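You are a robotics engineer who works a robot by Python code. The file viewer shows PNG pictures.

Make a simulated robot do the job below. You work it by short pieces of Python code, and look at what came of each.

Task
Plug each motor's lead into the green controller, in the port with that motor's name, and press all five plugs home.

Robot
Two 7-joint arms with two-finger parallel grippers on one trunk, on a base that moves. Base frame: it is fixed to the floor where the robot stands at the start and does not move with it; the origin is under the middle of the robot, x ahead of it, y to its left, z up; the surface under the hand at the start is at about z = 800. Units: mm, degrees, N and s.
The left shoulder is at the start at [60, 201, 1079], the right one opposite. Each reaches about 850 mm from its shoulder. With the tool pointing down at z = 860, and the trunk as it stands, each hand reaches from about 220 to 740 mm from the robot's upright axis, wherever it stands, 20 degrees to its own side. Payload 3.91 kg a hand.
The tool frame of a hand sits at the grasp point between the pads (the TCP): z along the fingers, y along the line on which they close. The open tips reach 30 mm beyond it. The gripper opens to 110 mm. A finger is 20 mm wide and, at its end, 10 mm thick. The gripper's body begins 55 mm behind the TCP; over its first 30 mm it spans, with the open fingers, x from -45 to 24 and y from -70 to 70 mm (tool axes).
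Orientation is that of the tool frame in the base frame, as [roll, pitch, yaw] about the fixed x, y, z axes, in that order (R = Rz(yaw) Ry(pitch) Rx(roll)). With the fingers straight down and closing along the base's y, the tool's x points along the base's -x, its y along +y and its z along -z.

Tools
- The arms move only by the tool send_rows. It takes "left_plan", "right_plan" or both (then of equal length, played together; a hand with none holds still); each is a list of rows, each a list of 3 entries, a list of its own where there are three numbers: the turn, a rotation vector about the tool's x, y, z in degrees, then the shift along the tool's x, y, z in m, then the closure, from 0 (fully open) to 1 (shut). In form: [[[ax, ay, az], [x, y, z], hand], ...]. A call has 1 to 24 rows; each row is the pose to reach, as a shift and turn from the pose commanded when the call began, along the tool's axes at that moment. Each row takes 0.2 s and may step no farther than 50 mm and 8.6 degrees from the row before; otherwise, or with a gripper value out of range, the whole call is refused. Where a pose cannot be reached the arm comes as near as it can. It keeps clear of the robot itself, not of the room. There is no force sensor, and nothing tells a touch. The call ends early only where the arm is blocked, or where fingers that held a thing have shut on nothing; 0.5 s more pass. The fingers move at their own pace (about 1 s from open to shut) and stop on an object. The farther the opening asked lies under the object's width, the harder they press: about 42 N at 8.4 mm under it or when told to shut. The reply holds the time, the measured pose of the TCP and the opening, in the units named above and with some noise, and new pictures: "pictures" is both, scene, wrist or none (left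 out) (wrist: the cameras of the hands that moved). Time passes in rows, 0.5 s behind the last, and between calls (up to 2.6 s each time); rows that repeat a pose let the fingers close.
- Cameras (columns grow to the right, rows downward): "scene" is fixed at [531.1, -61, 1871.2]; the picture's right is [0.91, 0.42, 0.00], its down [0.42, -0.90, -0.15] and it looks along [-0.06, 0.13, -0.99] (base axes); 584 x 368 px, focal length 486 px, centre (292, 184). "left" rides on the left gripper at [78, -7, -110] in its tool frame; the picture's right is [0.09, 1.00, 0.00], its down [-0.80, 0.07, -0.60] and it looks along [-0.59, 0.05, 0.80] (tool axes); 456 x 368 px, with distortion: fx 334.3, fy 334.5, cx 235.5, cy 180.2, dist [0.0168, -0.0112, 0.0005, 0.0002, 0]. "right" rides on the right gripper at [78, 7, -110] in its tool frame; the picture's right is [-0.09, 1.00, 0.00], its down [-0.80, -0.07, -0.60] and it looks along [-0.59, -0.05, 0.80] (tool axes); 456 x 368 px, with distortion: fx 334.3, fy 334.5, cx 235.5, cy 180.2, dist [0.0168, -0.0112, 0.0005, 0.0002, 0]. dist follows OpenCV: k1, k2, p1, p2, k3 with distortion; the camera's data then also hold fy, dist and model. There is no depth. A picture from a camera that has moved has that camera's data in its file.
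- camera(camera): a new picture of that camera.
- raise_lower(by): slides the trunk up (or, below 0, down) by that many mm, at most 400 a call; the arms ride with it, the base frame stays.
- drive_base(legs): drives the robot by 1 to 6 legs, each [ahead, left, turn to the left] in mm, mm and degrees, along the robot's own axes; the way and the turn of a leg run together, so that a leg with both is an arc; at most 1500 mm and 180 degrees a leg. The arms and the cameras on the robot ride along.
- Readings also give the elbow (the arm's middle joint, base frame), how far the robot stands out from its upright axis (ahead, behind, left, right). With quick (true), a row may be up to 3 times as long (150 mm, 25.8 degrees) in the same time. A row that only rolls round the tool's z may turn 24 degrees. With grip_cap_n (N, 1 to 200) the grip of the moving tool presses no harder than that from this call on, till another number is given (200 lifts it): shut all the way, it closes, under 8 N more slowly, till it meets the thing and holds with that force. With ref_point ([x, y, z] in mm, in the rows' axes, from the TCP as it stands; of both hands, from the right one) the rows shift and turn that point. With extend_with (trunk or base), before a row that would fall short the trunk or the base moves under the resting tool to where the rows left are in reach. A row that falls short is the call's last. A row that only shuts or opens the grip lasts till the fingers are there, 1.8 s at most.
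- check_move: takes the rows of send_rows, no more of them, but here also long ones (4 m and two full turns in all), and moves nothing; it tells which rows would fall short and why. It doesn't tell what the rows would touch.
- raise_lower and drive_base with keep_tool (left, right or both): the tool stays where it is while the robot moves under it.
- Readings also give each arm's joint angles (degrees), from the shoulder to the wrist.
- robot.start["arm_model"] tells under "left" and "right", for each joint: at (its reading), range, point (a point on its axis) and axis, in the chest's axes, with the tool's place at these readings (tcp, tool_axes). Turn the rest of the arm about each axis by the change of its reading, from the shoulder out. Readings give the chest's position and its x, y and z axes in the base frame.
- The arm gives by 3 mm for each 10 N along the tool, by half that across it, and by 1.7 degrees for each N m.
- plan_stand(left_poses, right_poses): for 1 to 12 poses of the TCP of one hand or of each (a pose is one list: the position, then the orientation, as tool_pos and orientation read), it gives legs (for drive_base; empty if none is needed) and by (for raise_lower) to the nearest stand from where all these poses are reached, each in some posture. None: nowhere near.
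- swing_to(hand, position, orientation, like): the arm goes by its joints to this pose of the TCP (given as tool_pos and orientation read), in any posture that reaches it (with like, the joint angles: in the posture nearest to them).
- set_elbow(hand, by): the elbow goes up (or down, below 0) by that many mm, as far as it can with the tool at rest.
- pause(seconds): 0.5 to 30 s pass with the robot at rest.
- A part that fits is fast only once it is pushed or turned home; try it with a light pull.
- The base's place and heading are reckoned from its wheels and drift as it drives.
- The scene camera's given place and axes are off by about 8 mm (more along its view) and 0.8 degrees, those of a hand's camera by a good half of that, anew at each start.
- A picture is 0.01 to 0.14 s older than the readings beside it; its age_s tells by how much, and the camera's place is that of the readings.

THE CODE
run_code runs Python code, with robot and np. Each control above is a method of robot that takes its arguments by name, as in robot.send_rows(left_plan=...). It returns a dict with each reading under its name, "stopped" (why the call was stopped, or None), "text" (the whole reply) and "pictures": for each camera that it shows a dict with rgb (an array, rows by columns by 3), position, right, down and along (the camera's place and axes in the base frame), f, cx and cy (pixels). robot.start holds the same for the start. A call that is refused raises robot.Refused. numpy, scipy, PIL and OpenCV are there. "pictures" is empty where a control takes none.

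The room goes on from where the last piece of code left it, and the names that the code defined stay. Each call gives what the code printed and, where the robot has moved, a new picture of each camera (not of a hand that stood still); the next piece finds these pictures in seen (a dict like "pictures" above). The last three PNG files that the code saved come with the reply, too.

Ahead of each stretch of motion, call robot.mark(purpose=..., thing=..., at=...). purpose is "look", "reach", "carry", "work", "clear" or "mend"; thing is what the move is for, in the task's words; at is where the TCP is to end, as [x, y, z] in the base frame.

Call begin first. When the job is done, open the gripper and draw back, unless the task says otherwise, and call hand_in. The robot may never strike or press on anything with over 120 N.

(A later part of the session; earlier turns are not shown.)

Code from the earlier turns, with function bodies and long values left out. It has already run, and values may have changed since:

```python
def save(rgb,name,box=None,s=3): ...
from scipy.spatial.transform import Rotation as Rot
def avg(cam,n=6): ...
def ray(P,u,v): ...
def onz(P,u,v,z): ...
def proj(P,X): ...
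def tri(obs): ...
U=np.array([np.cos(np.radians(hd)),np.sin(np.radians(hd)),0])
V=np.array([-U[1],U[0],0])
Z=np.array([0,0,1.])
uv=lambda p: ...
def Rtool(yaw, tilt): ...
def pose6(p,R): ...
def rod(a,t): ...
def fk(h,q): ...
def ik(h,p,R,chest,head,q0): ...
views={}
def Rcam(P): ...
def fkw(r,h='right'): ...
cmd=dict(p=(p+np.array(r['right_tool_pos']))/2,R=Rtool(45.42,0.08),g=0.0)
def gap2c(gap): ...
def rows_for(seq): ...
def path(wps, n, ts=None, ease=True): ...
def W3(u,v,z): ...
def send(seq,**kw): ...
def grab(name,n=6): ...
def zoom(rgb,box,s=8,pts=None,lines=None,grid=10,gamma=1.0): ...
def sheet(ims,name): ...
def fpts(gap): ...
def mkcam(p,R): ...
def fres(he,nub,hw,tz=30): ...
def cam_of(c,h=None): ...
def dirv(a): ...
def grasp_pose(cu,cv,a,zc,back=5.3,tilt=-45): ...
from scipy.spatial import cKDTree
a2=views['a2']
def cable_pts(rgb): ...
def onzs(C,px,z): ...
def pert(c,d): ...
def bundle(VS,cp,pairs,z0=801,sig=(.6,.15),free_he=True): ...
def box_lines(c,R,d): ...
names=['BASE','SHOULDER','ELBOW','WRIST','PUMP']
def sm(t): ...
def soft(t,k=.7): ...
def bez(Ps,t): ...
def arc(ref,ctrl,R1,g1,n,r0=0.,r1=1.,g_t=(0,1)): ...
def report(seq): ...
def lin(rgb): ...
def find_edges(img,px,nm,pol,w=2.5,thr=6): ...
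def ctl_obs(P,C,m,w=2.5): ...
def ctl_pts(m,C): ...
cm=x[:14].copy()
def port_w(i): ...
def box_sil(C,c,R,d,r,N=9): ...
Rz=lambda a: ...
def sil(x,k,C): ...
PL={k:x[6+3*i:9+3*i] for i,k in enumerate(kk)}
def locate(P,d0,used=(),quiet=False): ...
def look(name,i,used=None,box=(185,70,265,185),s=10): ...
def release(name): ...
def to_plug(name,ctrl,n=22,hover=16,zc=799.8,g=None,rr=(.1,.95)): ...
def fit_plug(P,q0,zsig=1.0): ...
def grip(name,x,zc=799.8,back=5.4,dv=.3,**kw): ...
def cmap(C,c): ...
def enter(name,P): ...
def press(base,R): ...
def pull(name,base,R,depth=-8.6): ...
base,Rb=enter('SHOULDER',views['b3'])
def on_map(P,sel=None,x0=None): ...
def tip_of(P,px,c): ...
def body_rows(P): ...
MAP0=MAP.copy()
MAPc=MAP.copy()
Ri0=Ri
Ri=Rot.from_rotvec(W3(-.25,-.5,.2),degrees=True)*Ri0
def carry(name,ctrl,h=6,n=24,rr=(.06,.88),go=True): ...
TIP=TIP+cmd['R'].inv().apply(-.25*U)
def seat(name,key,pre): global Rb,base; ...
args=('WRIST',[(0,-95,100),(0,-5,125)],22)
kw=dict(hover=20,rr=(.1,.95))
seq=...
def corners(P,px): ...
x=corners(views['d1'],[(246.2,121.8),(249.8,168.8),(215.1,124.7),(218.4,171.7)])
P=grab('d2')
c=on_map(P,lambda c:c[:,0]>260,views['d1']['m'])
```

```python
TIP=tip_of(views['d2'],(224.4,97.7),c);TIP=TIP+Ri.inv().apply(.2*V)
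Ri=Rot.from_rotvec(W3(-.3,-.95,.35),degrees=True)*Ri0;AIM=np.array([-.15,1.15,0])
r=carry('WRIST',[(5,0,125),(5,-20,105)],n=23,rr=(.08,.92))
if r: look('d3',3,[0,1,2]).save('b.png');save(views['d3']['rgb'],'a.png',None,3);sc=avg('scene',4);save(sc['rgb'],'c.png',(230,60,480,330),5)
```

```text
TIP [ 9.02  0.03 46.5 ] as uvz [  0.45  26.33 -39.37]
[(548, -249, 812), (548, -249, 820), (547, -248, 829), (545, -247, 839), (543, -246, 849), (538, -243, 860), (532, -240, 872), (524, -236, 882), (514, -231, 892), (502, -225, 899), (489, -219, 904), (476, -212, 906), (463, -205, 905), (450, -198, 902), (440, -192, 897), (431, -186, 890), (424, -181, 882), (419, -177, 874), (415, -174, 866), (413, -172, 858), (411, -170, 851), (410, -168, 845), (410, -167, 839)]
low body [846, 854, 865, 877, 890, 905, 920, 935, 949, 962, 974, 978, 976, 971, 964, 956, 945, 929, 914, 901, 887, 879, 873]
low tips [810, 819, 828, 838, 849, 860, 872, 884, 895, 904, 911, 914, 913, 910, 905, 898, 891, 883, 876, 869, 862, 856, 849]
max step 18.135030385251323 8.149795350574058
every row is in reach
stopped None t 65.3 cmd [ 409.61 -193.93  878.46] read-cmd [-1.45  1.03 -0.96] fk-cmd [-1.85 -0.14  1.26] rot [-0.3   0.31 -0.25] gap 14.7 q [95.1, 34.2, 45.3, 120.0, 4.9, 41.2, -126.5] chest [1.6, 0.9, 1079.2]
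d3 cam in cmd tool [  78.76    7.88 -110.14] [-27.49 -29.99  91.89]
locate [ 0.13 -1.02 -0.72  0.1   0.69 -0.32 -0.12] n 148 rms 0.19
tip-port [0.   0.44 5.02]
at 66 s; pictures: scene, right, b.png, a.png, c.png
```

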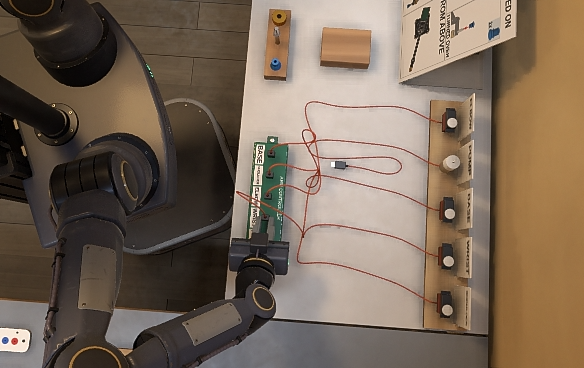

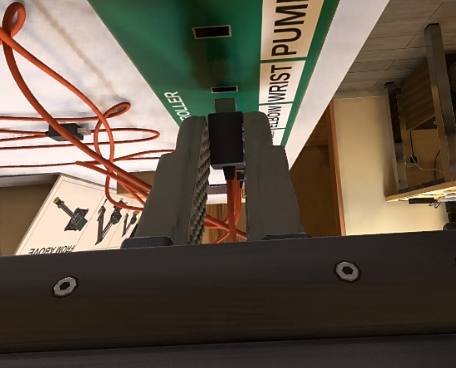

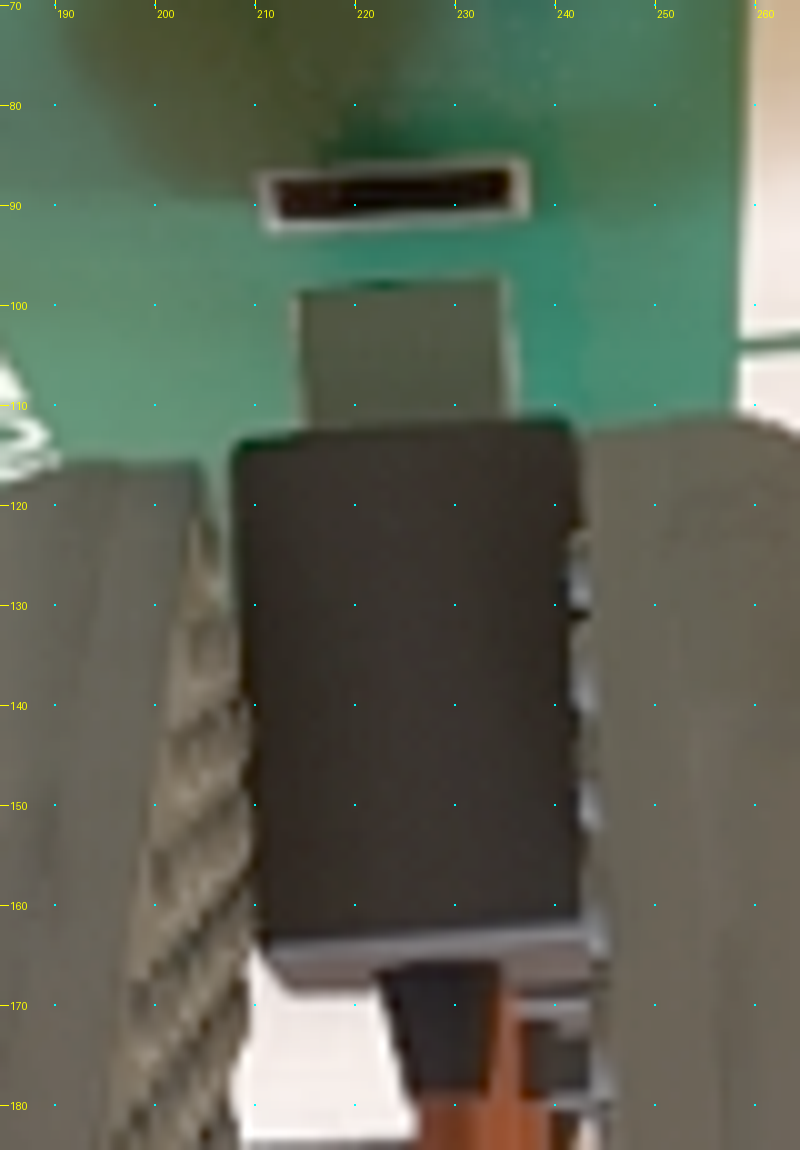

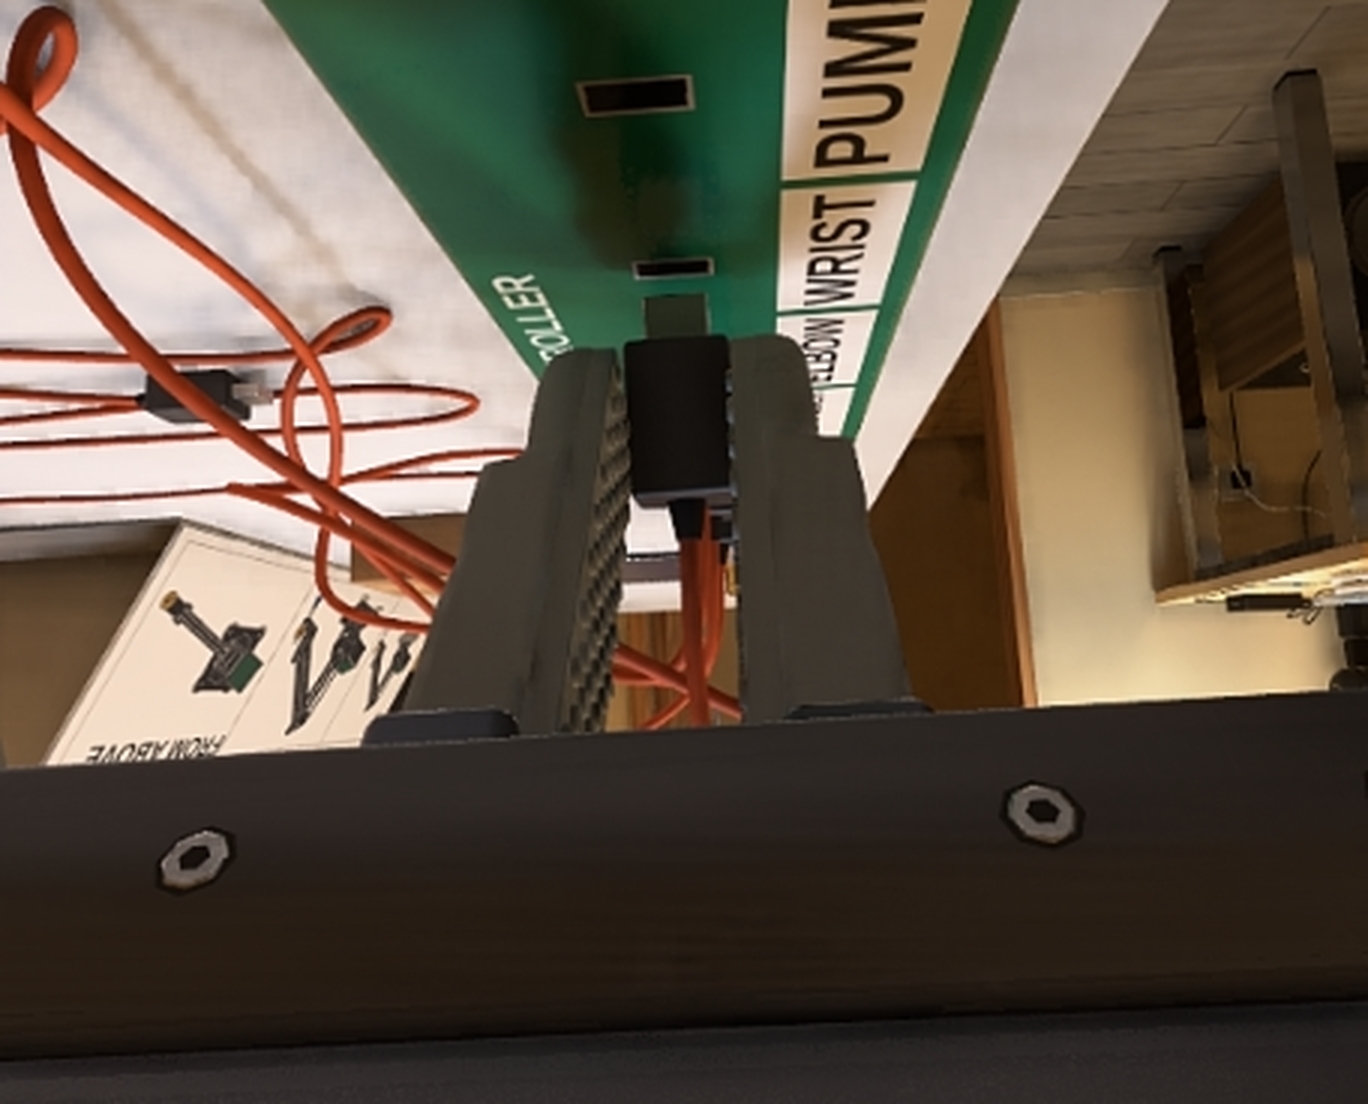

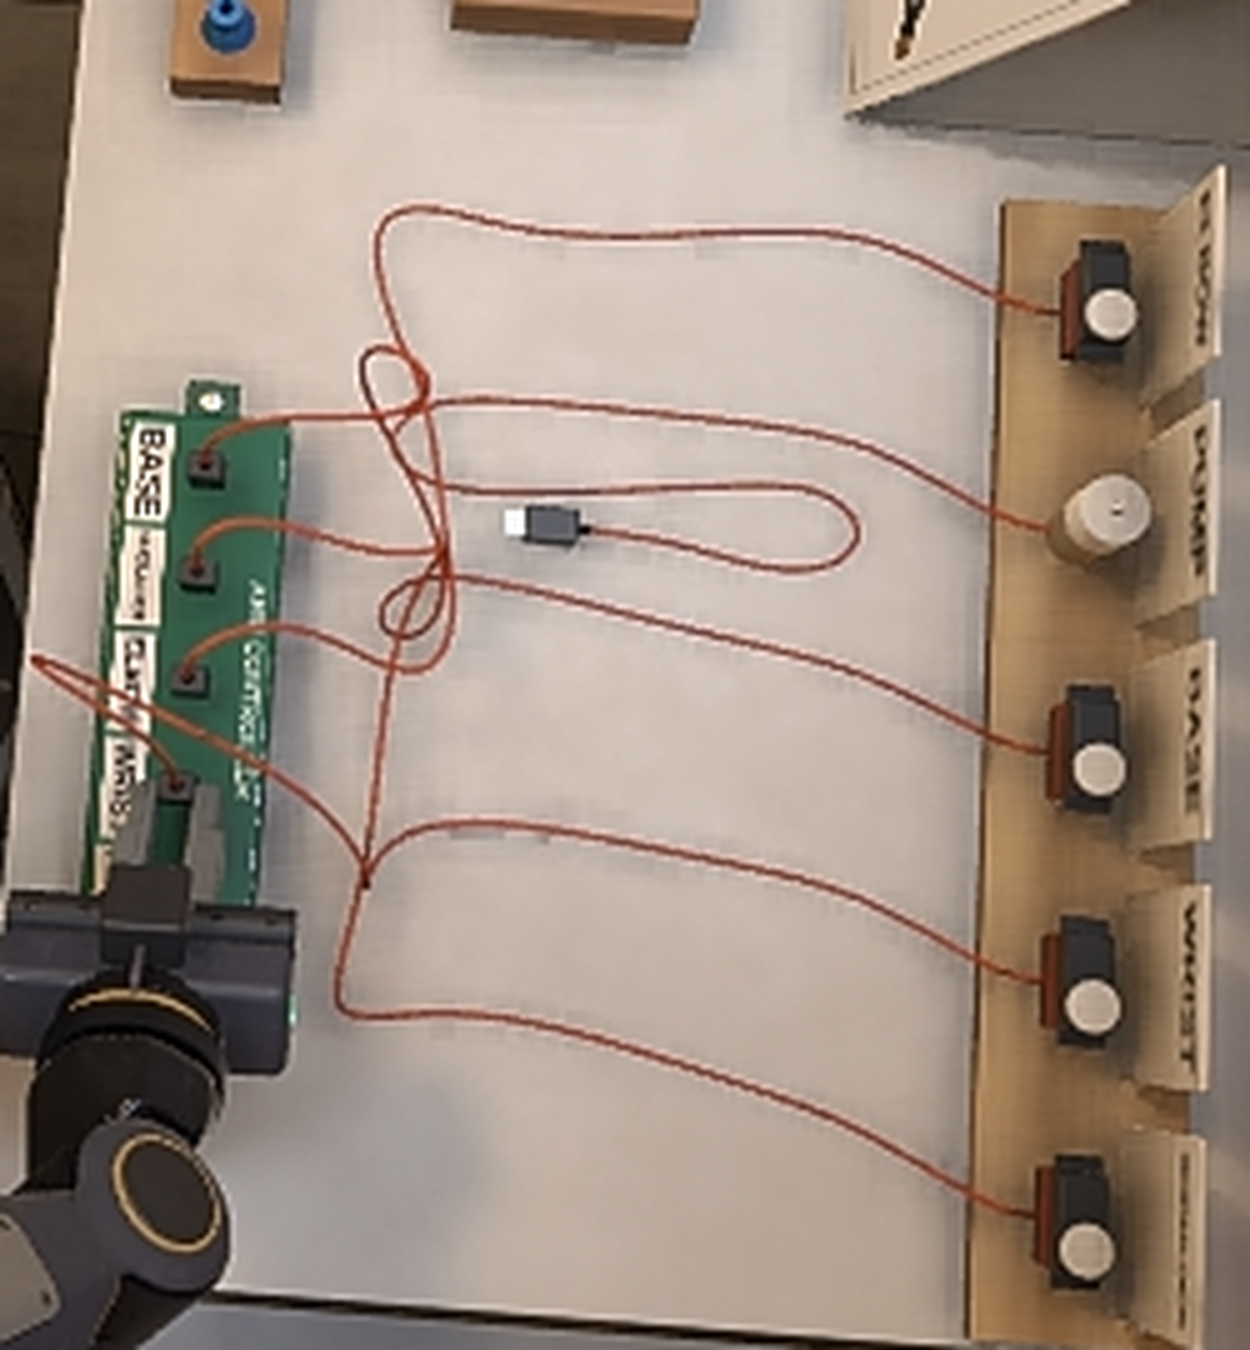

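```python
TIP=TIP+cmd['R'].inv().apply(-.13*U);views['d3']['e'][0]-=.13
seat('WRIST','d3','d')
```

```text
stopped None t 67.0 cmd [ 409.36 -192.8   868.48] read-cmd [-0.92 -1.06  2.52] fk-cmd [-1.88 -0.51  3.87] rot [ 0.01  0.32 -0.34] gap 14.7 q [94.9, 35.7, 44.8, 120.0, 4.2, 39.8, -127.1] chest [1.3, 0.7, 1079.4]
d4 cam in cmd tool [  78.33    7.3  -112.79] [-27.35 -30.26  91.92]
locate [-0.31 -1.75  1.85  0.28  0.57 -0.51 -0.14] n 121 rms 0.18
tip-port [-0.42  0.89 -2.35]
stopped None t 67.9 cmd [ 409.36 -191.9   858.88] read-cmd [-0.97 -2.37  6.32] fk-cmd [-3.09 -2.23  6.48] rot [ 0.51  0.26 -0.4 ] gap 14.7 q [94.6, 37.1, 44.1, 119.4, 3.7, 39.5, -127.3] chest [-0.5, 0.1, 1078.6]
d5 cam in cmd tool [  76.27    6.66 -115.24] [-27.78 -30.54  91.87]
locate [ 0.05 -2.9   5.38  0.61  0.64 -0.52 -0.16] n 124 rms 0.21
tip-port [-0.1   0.87 -8.27]
stopped None t 68.7 cmd [ 409.36 -193.35  866.18] read-cmd [-0.92 -0.51 -0.58] fk-cmd [-1.74 -0.01  0.66] rot [-0.19  0.39 -0.37] gap 14.7 q [94.5, 36.4, 44.1, 119.9, 3.6, 39.1, -126.9] chest [1.8, 1.5, 1079.3]
d6 cam in cmd tool [  80.02    7.58 -109.41] [-27.41 -30.24  92.07]
locate [ 0.07 -1.13 -1.6   0.12  0.7  -0.55 -0.16] n 125 rms 0.19
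tip-port [-0.11  0.85 -8.18]
at 69 s; pictures: scene, right, b.png
```

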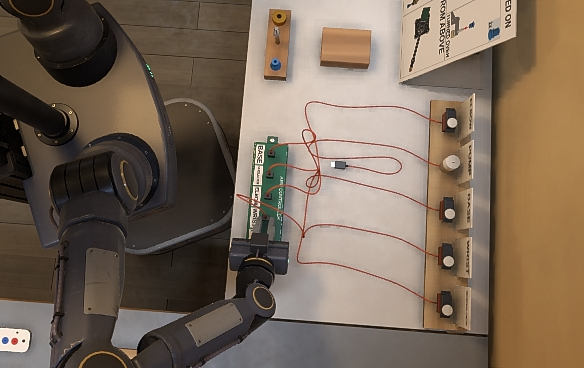

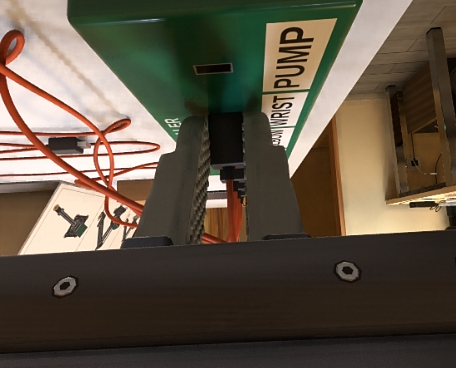

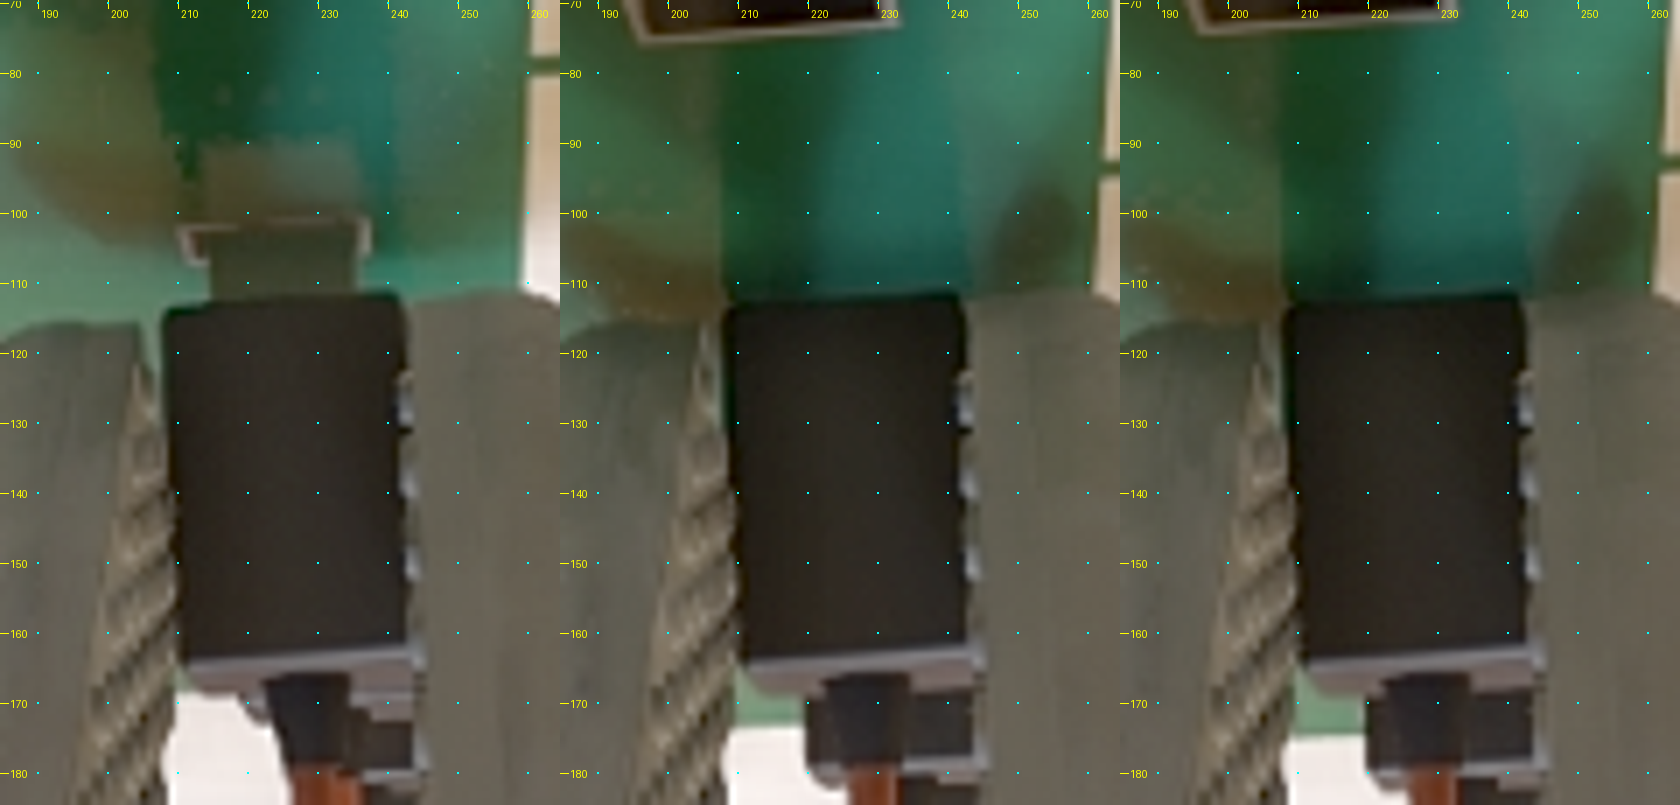

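```python
def seat_check(key,i):
    P=views[key];img=lin(P['rgb'])@[.3,.59,.11];n=np.tile([.06,.998],(12,1));u=np.linspace(224,238,12)
    e,ok=find_edges(img,np.c_[u,111-(u-224)*.06],n,-np.ones(12),3,1.5);f=np.median(e[ok,1]+(e[ok,0]-224)*.06)
    u=np.linspace(215,238,12);e,ok=find_edges(img,np.c_[u,162-(u-227)*.06],n,np.ones(12),3,3);b=np.median(e[ok,1]+(e[ok,0]-227)*.06)
    C=cam_of(pert(P['cmd'],P['d']));out=[]
    for px in((224,f),(227,b)):
        o,d=ray(C,*px);t=(port_w(i)@V-5-o@V)/(d@V);out.append((o+t*d)[2]-cm[2])
    print(key,round(f,2),round(b,2),np.array(out))
for k,i in(('a9',0),('a10',0),('b5',1),('b6',1),('c5',2),('c6',2),('d5',3),('d6',3)):seat_check(k,i)
```

```text
a9 111.03 162.89 [-0.33 22.75]
a10 110.99 162.89 [-0.26 22.86]
b5 110.31 162.43 [-0.29 22.87]
b6 110.31 162.41 [-0.22 22.97]
c5 110.55 161.71 [-0.24 22.91]
c6 110.52 161.69 [-0.13 23.07]
d5 111.99 163.05 [-0.17 23.02]
d6 111.93 163.02 [-0.03 23.19]
at 69 s; pictures: none, as the robot has not moved
```

```python
PL['PUMP']=np.array([563.4,-38.3,-1.5])
args=('PUMP',[(0,-90,90),(565,-200,1000),(12,0,120)],24);kw=dict(hover=18,rr=(.12,.95))
seq,pg=to_plug(*args,**kw)
if report(seq):
    release('WRIST');seq,pg=to_plug(*args,**kw)
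    robot.mark(purpose='reach',thing="PUMP motor's plug",at=list(pg))
    r=send(seq);P=grab('e1');save(P['rgb'],'a.png',None,3);zoom(P['rgb'],(160,70,290,200),9,gamma=.8).save('b.png')
    x=fit_plug(P,PL['PUMP']);MAP=np.r_[MAP0,MAPc];MT=cKDTree(MAP[:,:3]);c=on_map(P,lambda c:(c[:,0]>250)&(c[:,0]<390))
```

```text
[(410, -172, 859), (411, -179, 867), (413, -185, 875), (417, -192, 884), (423, -197, 895), (431, -202, 906), (441, -204, 917), (455, -203, 927), (470, -198, 937), (487, -190, 944), (504, -177, 948), (520, -161, 949), (535, -142, 946), (547, -123, 939), (556, -104, 929), (563, -87, 916), (567, -73, 902), (570, -61, 888), (571, -52, 874), (571, -46, 861), (571, -42, 849), (570, -40, 838), (569, -38, 827), (568, -38, 817)]
low body [868, 876, 885, 902, 918, 936, 955, 971, 982, 992, 999, 1003, 1002, 992, 978, 962, 946, 929, 913, 899, 885, 873, 863, 853]
low tips [844, 852, 861, 870, 880, 891, 902, 913, 923, 931, 937, 939, 938, 931, 921, 909, 896, 883, 870, 858, 847, 837, 827, 817]
max step 26.086152282510426 7.90899500297007
every row is in reach
stopped None t 69.5 cmd [ 409.36 -193.35  865.18] read-cmd [-1.06  0.82  0.82] fk-cmd [-1.68  0.94  2.93] rot [-0.19  0.1   0.15] gap 28.7 q [94.5, 36.5, 44.3, 119.8, 3.5, 39.4, -127.3] chest [1.6, 1.6, 1079.7]
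[(410, -172, 858), (411, -179, 866), (413, -185, 874), (417, -192, 883), (423, -197, 894), (431, -202, 905), (441, -204, 916), (455, -203, 927), (470, -198, 936), (487, -190, 943), (504, -177, 948), (520, -161, 948), (535, -142, 945), (547, -123, 938), (556, -104, 928), (563, -87, 916), (567, -73, 902), (570, -61, 888), (571, -52, 874), (571, -46, 861), (571, -42, 849), (570, -40, 838), (569, -38, 827), (568, -38, 817)]
stopped None t 74.7 cmd [582.99 -38.81 846.08] read-cmd [-0.99 -0.1   1.12] fk-cmd [-3.   -0.69  0.01] rot [-0.06  0.3  -0.09] gap 28.7 q [19.5, 73.2, 11.6, 42.8, -16.3, 104.5, 23.1] chest [1.1, 0.9, 1078.6]
e1 cam in cmd tool [  75.89    7.17 -110.81] [-27.27 -29.84  91.7 ]
plug (np.int64(45), array([562.4 , -38.04, 805.69,  -2.07]), np.int64(49))
map [ 0.1   0.62 -1.   -0.02 -0.02  0.11] 255 433 rms 0.22 sdz 0.34
at 75 s; pictures: scene, right, a.png, b.png
```

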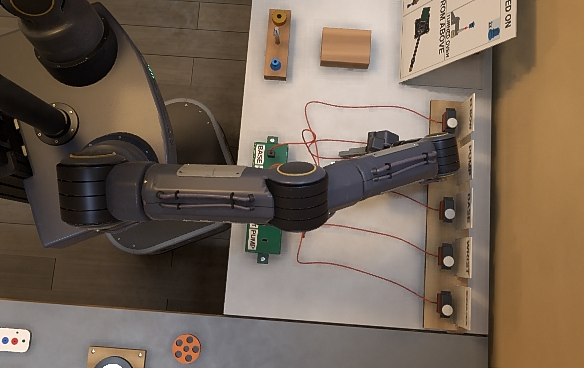

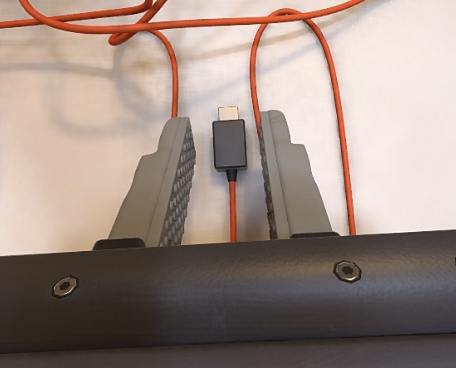

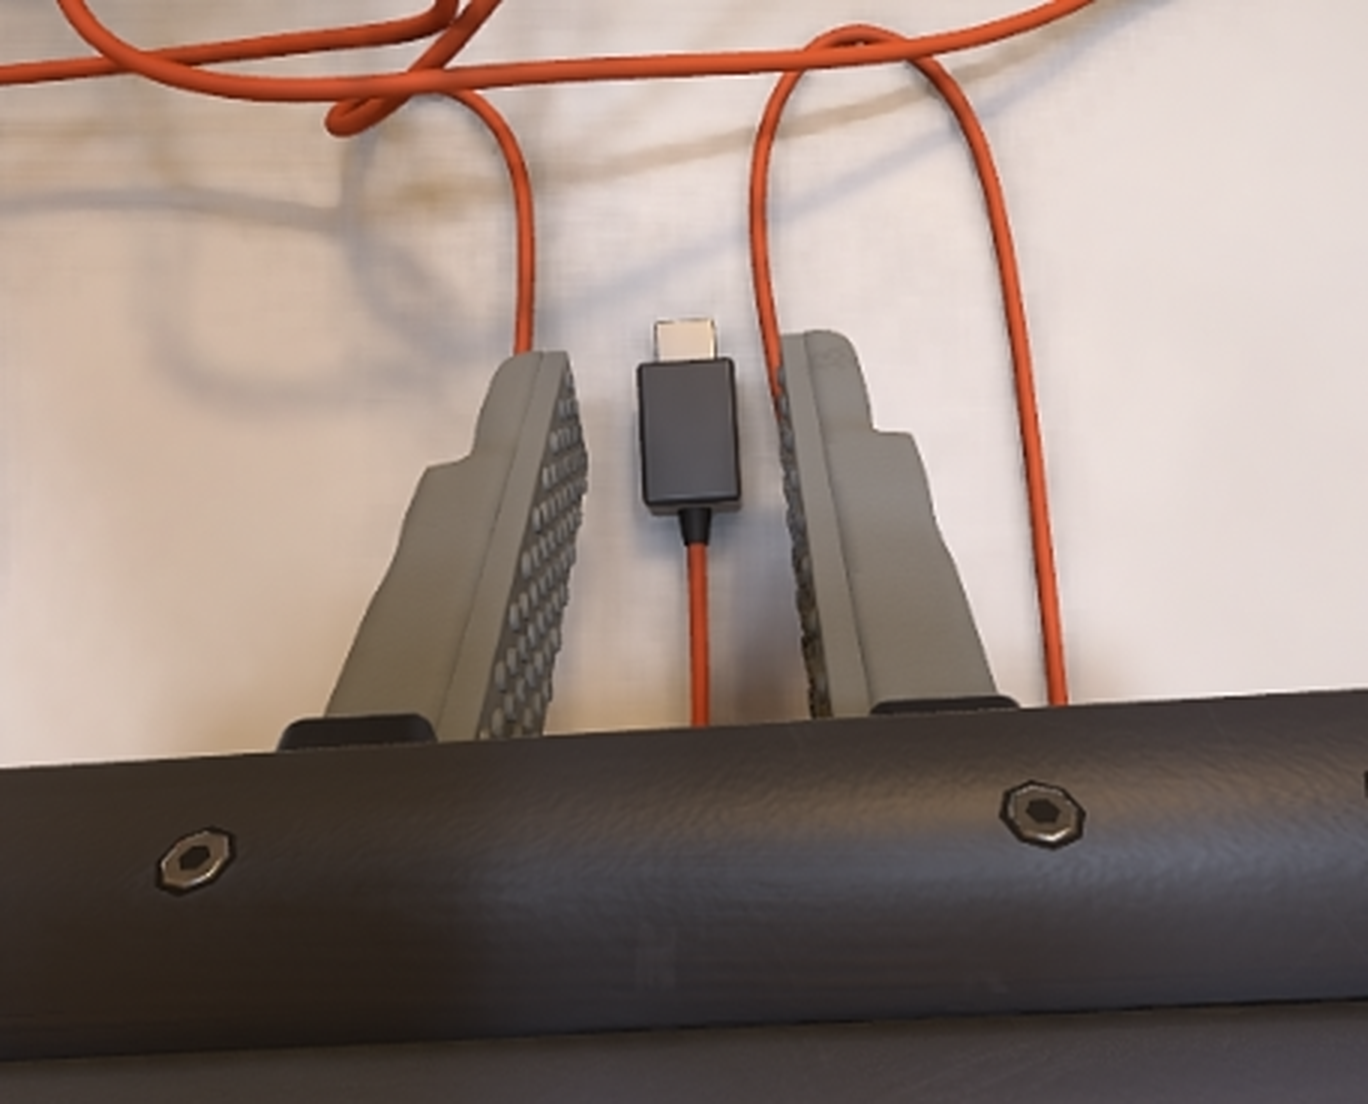

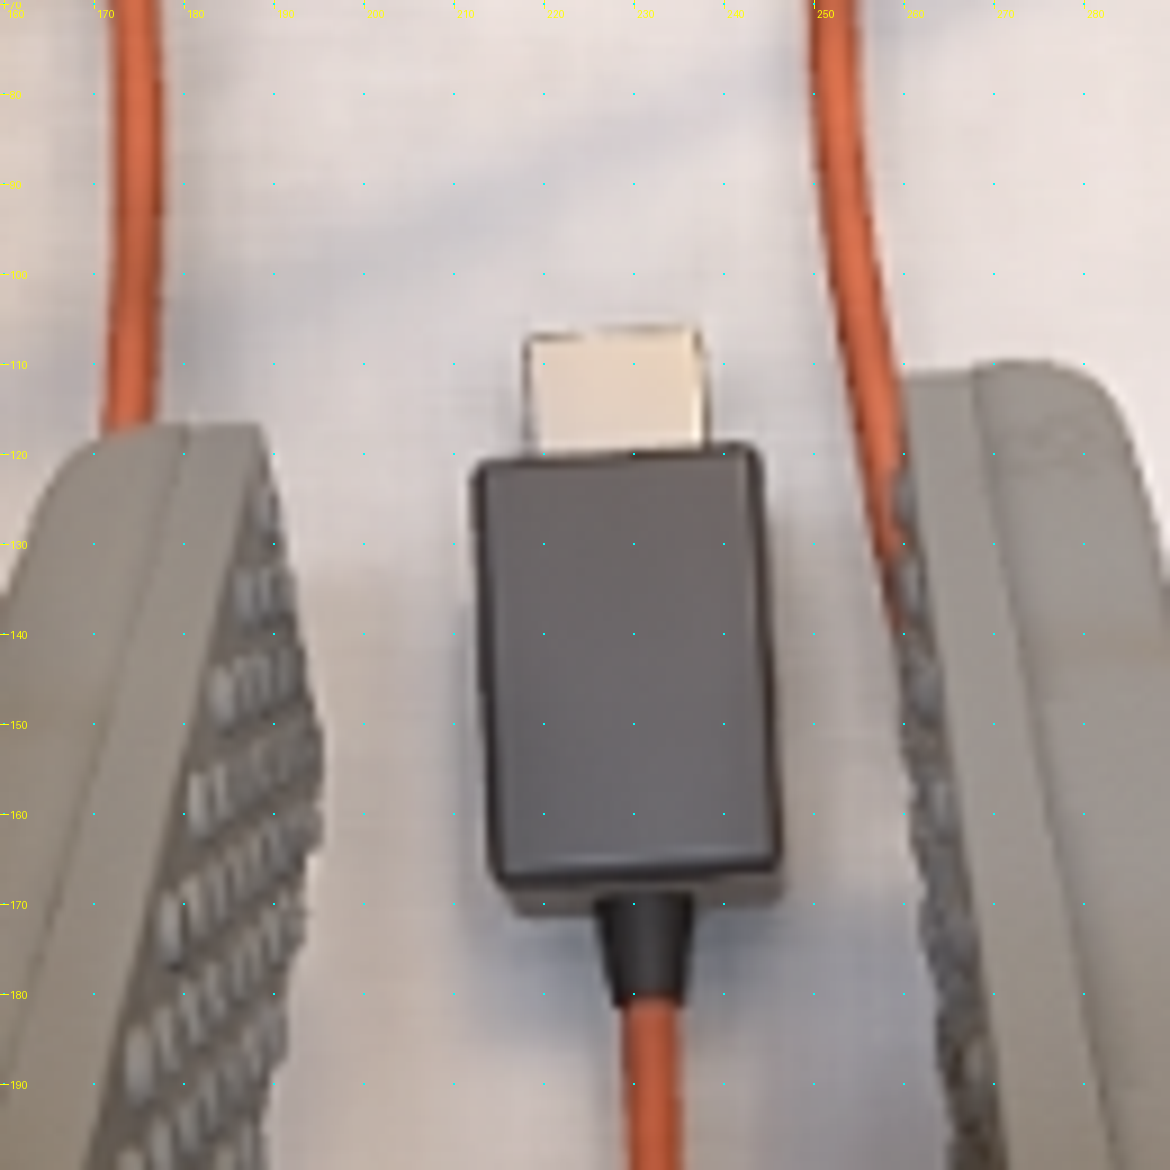

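```python
grip('PUMP',x,zc=802.9,back=5.3);P=grab('e2');sheet([zoom(v['rgb'],(180,75,270,195),9,gamma=.7) for v in(views['d2'],P)],'b.png');print(body_rows(P))
c1=on_map(views['e1'],lambda c:(c[:,0]>250)&(c[:,0]<390)&(c[:,1]>26))
q=cable_pts(views['e1']['rgb']);MAP=cmap(cam_of(c1),q[q[:,1]>45]);MT=cKDTree(MAP[:,:3])
c=on_map(P,lambda c:((c[:,0]>300)|(c[:,0]<200))&(c[:,1]>30),views['e1']['m'])
```

```text
stopped None t 76.8 cmd [581.83 -38.44 831.18] read-cmd [-1.24  0.06  0.42] fk-cmd [-3.63 -0.95  0.5 ] rot [ 0.08  0.2  -0.06] gap 14.8 q [20.7, 74.5, 13.4, 43.0, -17.9, 102.9, 23.7] chest [1.1, 0.8, 1079.0]
e2 cam in cmd tool [  77.82    5.47 -109.16] [-27.61 -30.03  91.59]
[112.12 164.83 179.62  52.71  67.5 ]
map [ 0.32  0.57 -0.83 -0.01 -0.02  0.09] 210 308 rms 0.13 sdz 0.35
map [ 1.31 -0.06 -1.23  0.19  2.5   0.02] 279 326 rms 0.44 sdz 0.41
at 77 s; pictures: scene, right, b.png
```

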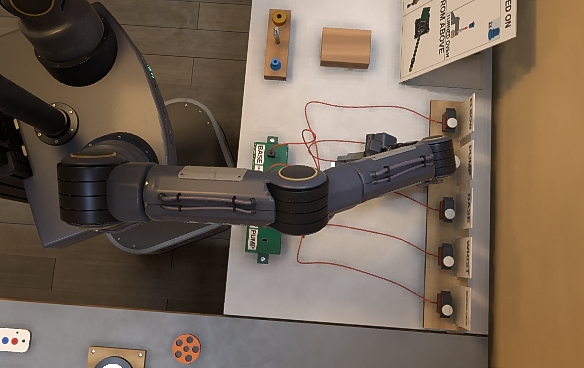

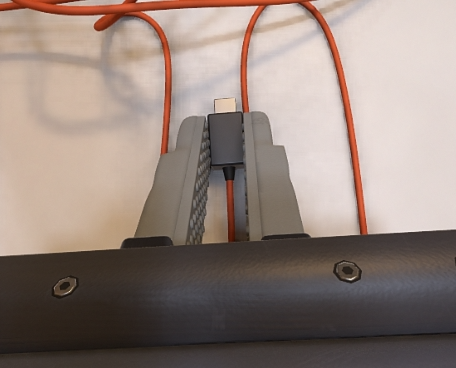

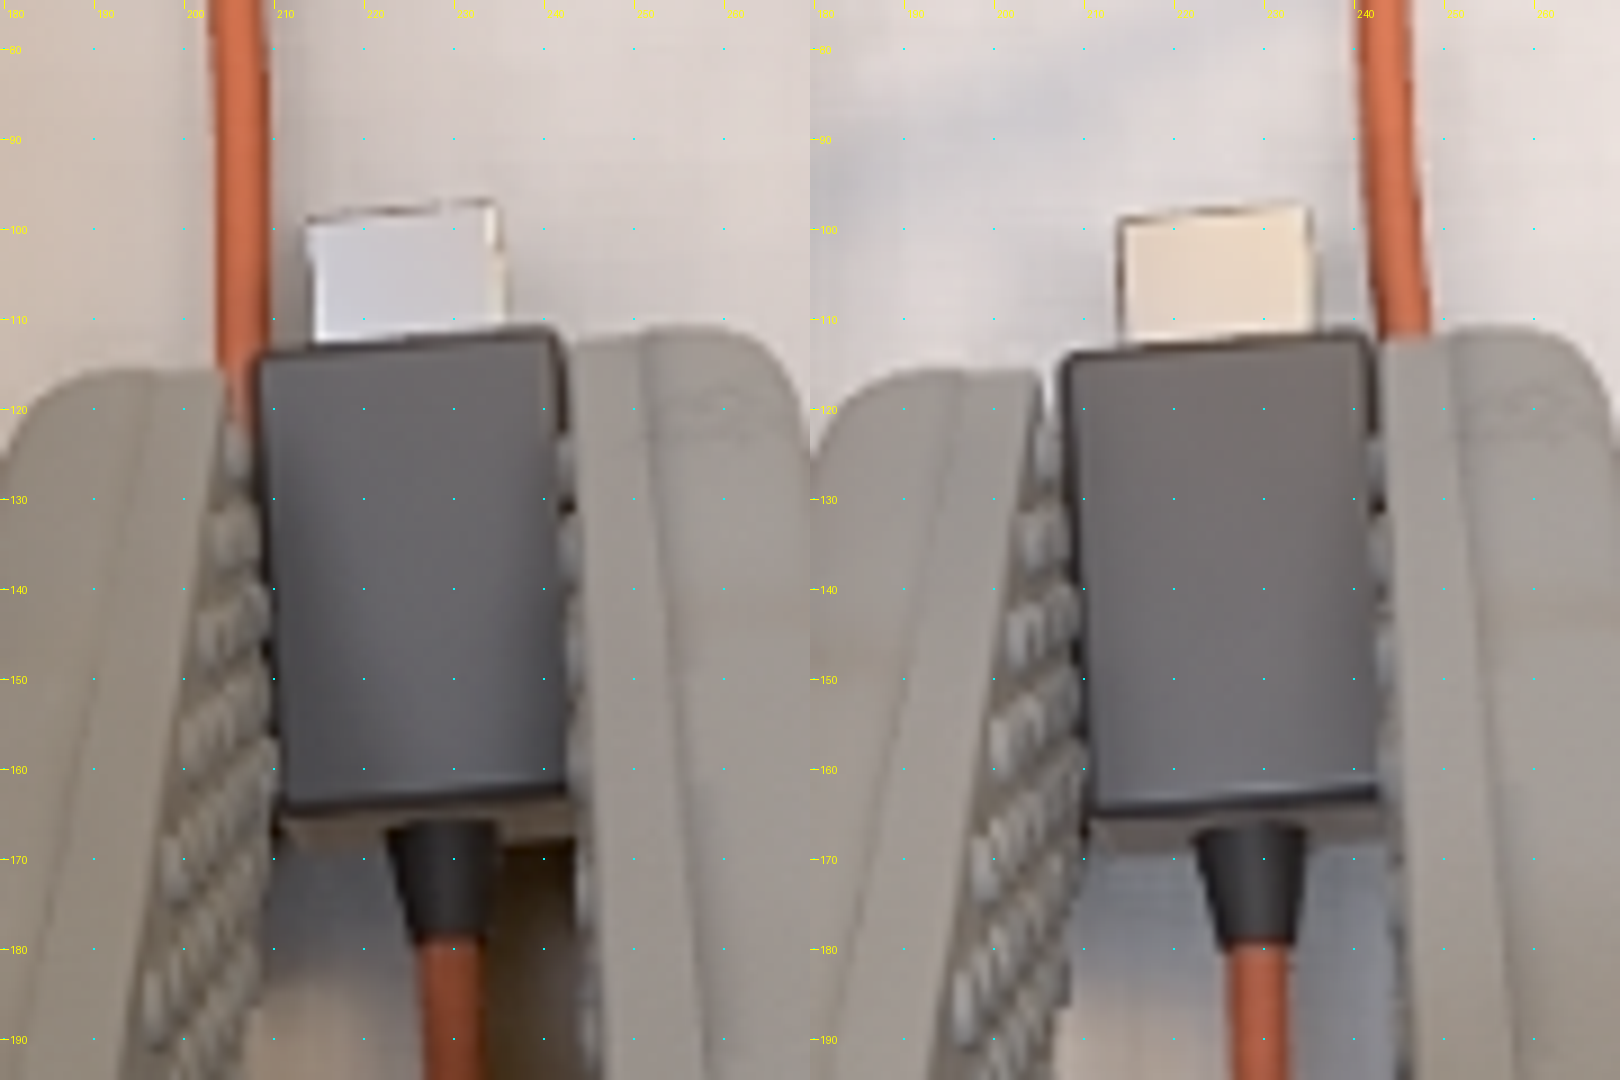

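```python
TIP=TIP+Ri.inv().apply(.1*Z);AIM=np.array([-.1,1.0,0])
Ri=Rot.from_rotvec(W3(-.35,-1.3,.6),degrees=True)*Ri0
r=carry('PUMP',[(10,-3,95),(570,-205,985),(0,-15,105)],n=24,h=6.5,rr=(.1,.92))
if r: look('e3',4,[0,1,2,3]).save('b.png');save(views['e3']['rgb'],'a.png',None,3);sc=avg('scene',4);save(sc['rgb'],'c.png',(230,60,480,330),5)
```

```text
[(543, -37, 812), (544, -39, 820), (545, -41, 830), (546, -46, 840), (547, -52, 852), (547, -61, 865), (547, -73, 879), (545, -87, 892), (541, -104, 905), (534, -122, 917), (525, -141, 926), (513, -159, 931), (499, -175, 933), (484, -189, 930), (469, -199, 925), (454, -207, 917), (441, -212, 907), (431, -215, 896), (423, -216, 885), (417, -216, 874), (414, -216, 865), (411, -215, 856), (410, -214, 847), (409, -213, 839)]
low body [846, 854, 864, 877, 891, 907, 924, 942, 959, 976, 991, 1002, 1004, 1000, 993, 984, 973, 958, 939, 922, 906, 891, 882, 873]
low tips [810, 819, 828, 839, 851, 864, 878, 893, 907, 920, 931, 938, 940, 938, 933, 925, 916, 905, 895, 885, 876, 866, 858, 849]
max step 25.76602835916423 8.03352936515022
every row is in reach
stopped None t 82.0 cmd [ 409.27 -239.84  878.88] read-cmd [-2.51 -0.26  0.22] fk-cmd [-1.58 -0.84  0.21] rot [-0.15  0.37 -0.18] gap 14.8 q [97.6, 33.2, 41.7, 114.5, 6.1, 48.7, -132.8] chest [2.3, 0.5, 1078.3]
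e3 cam in cmd tool [  78.26    7.35 -110.07] [-27.52 -29.98  92.06]
locate [-0.11 -0.79 -0.79  0.12  0.92 -0.21 -0.15] n 91 rms 0.16
tip-port [-0.45  0.69  5.46]
at 82 s; pictures: scene, right, b.png, a.png, c.png
```

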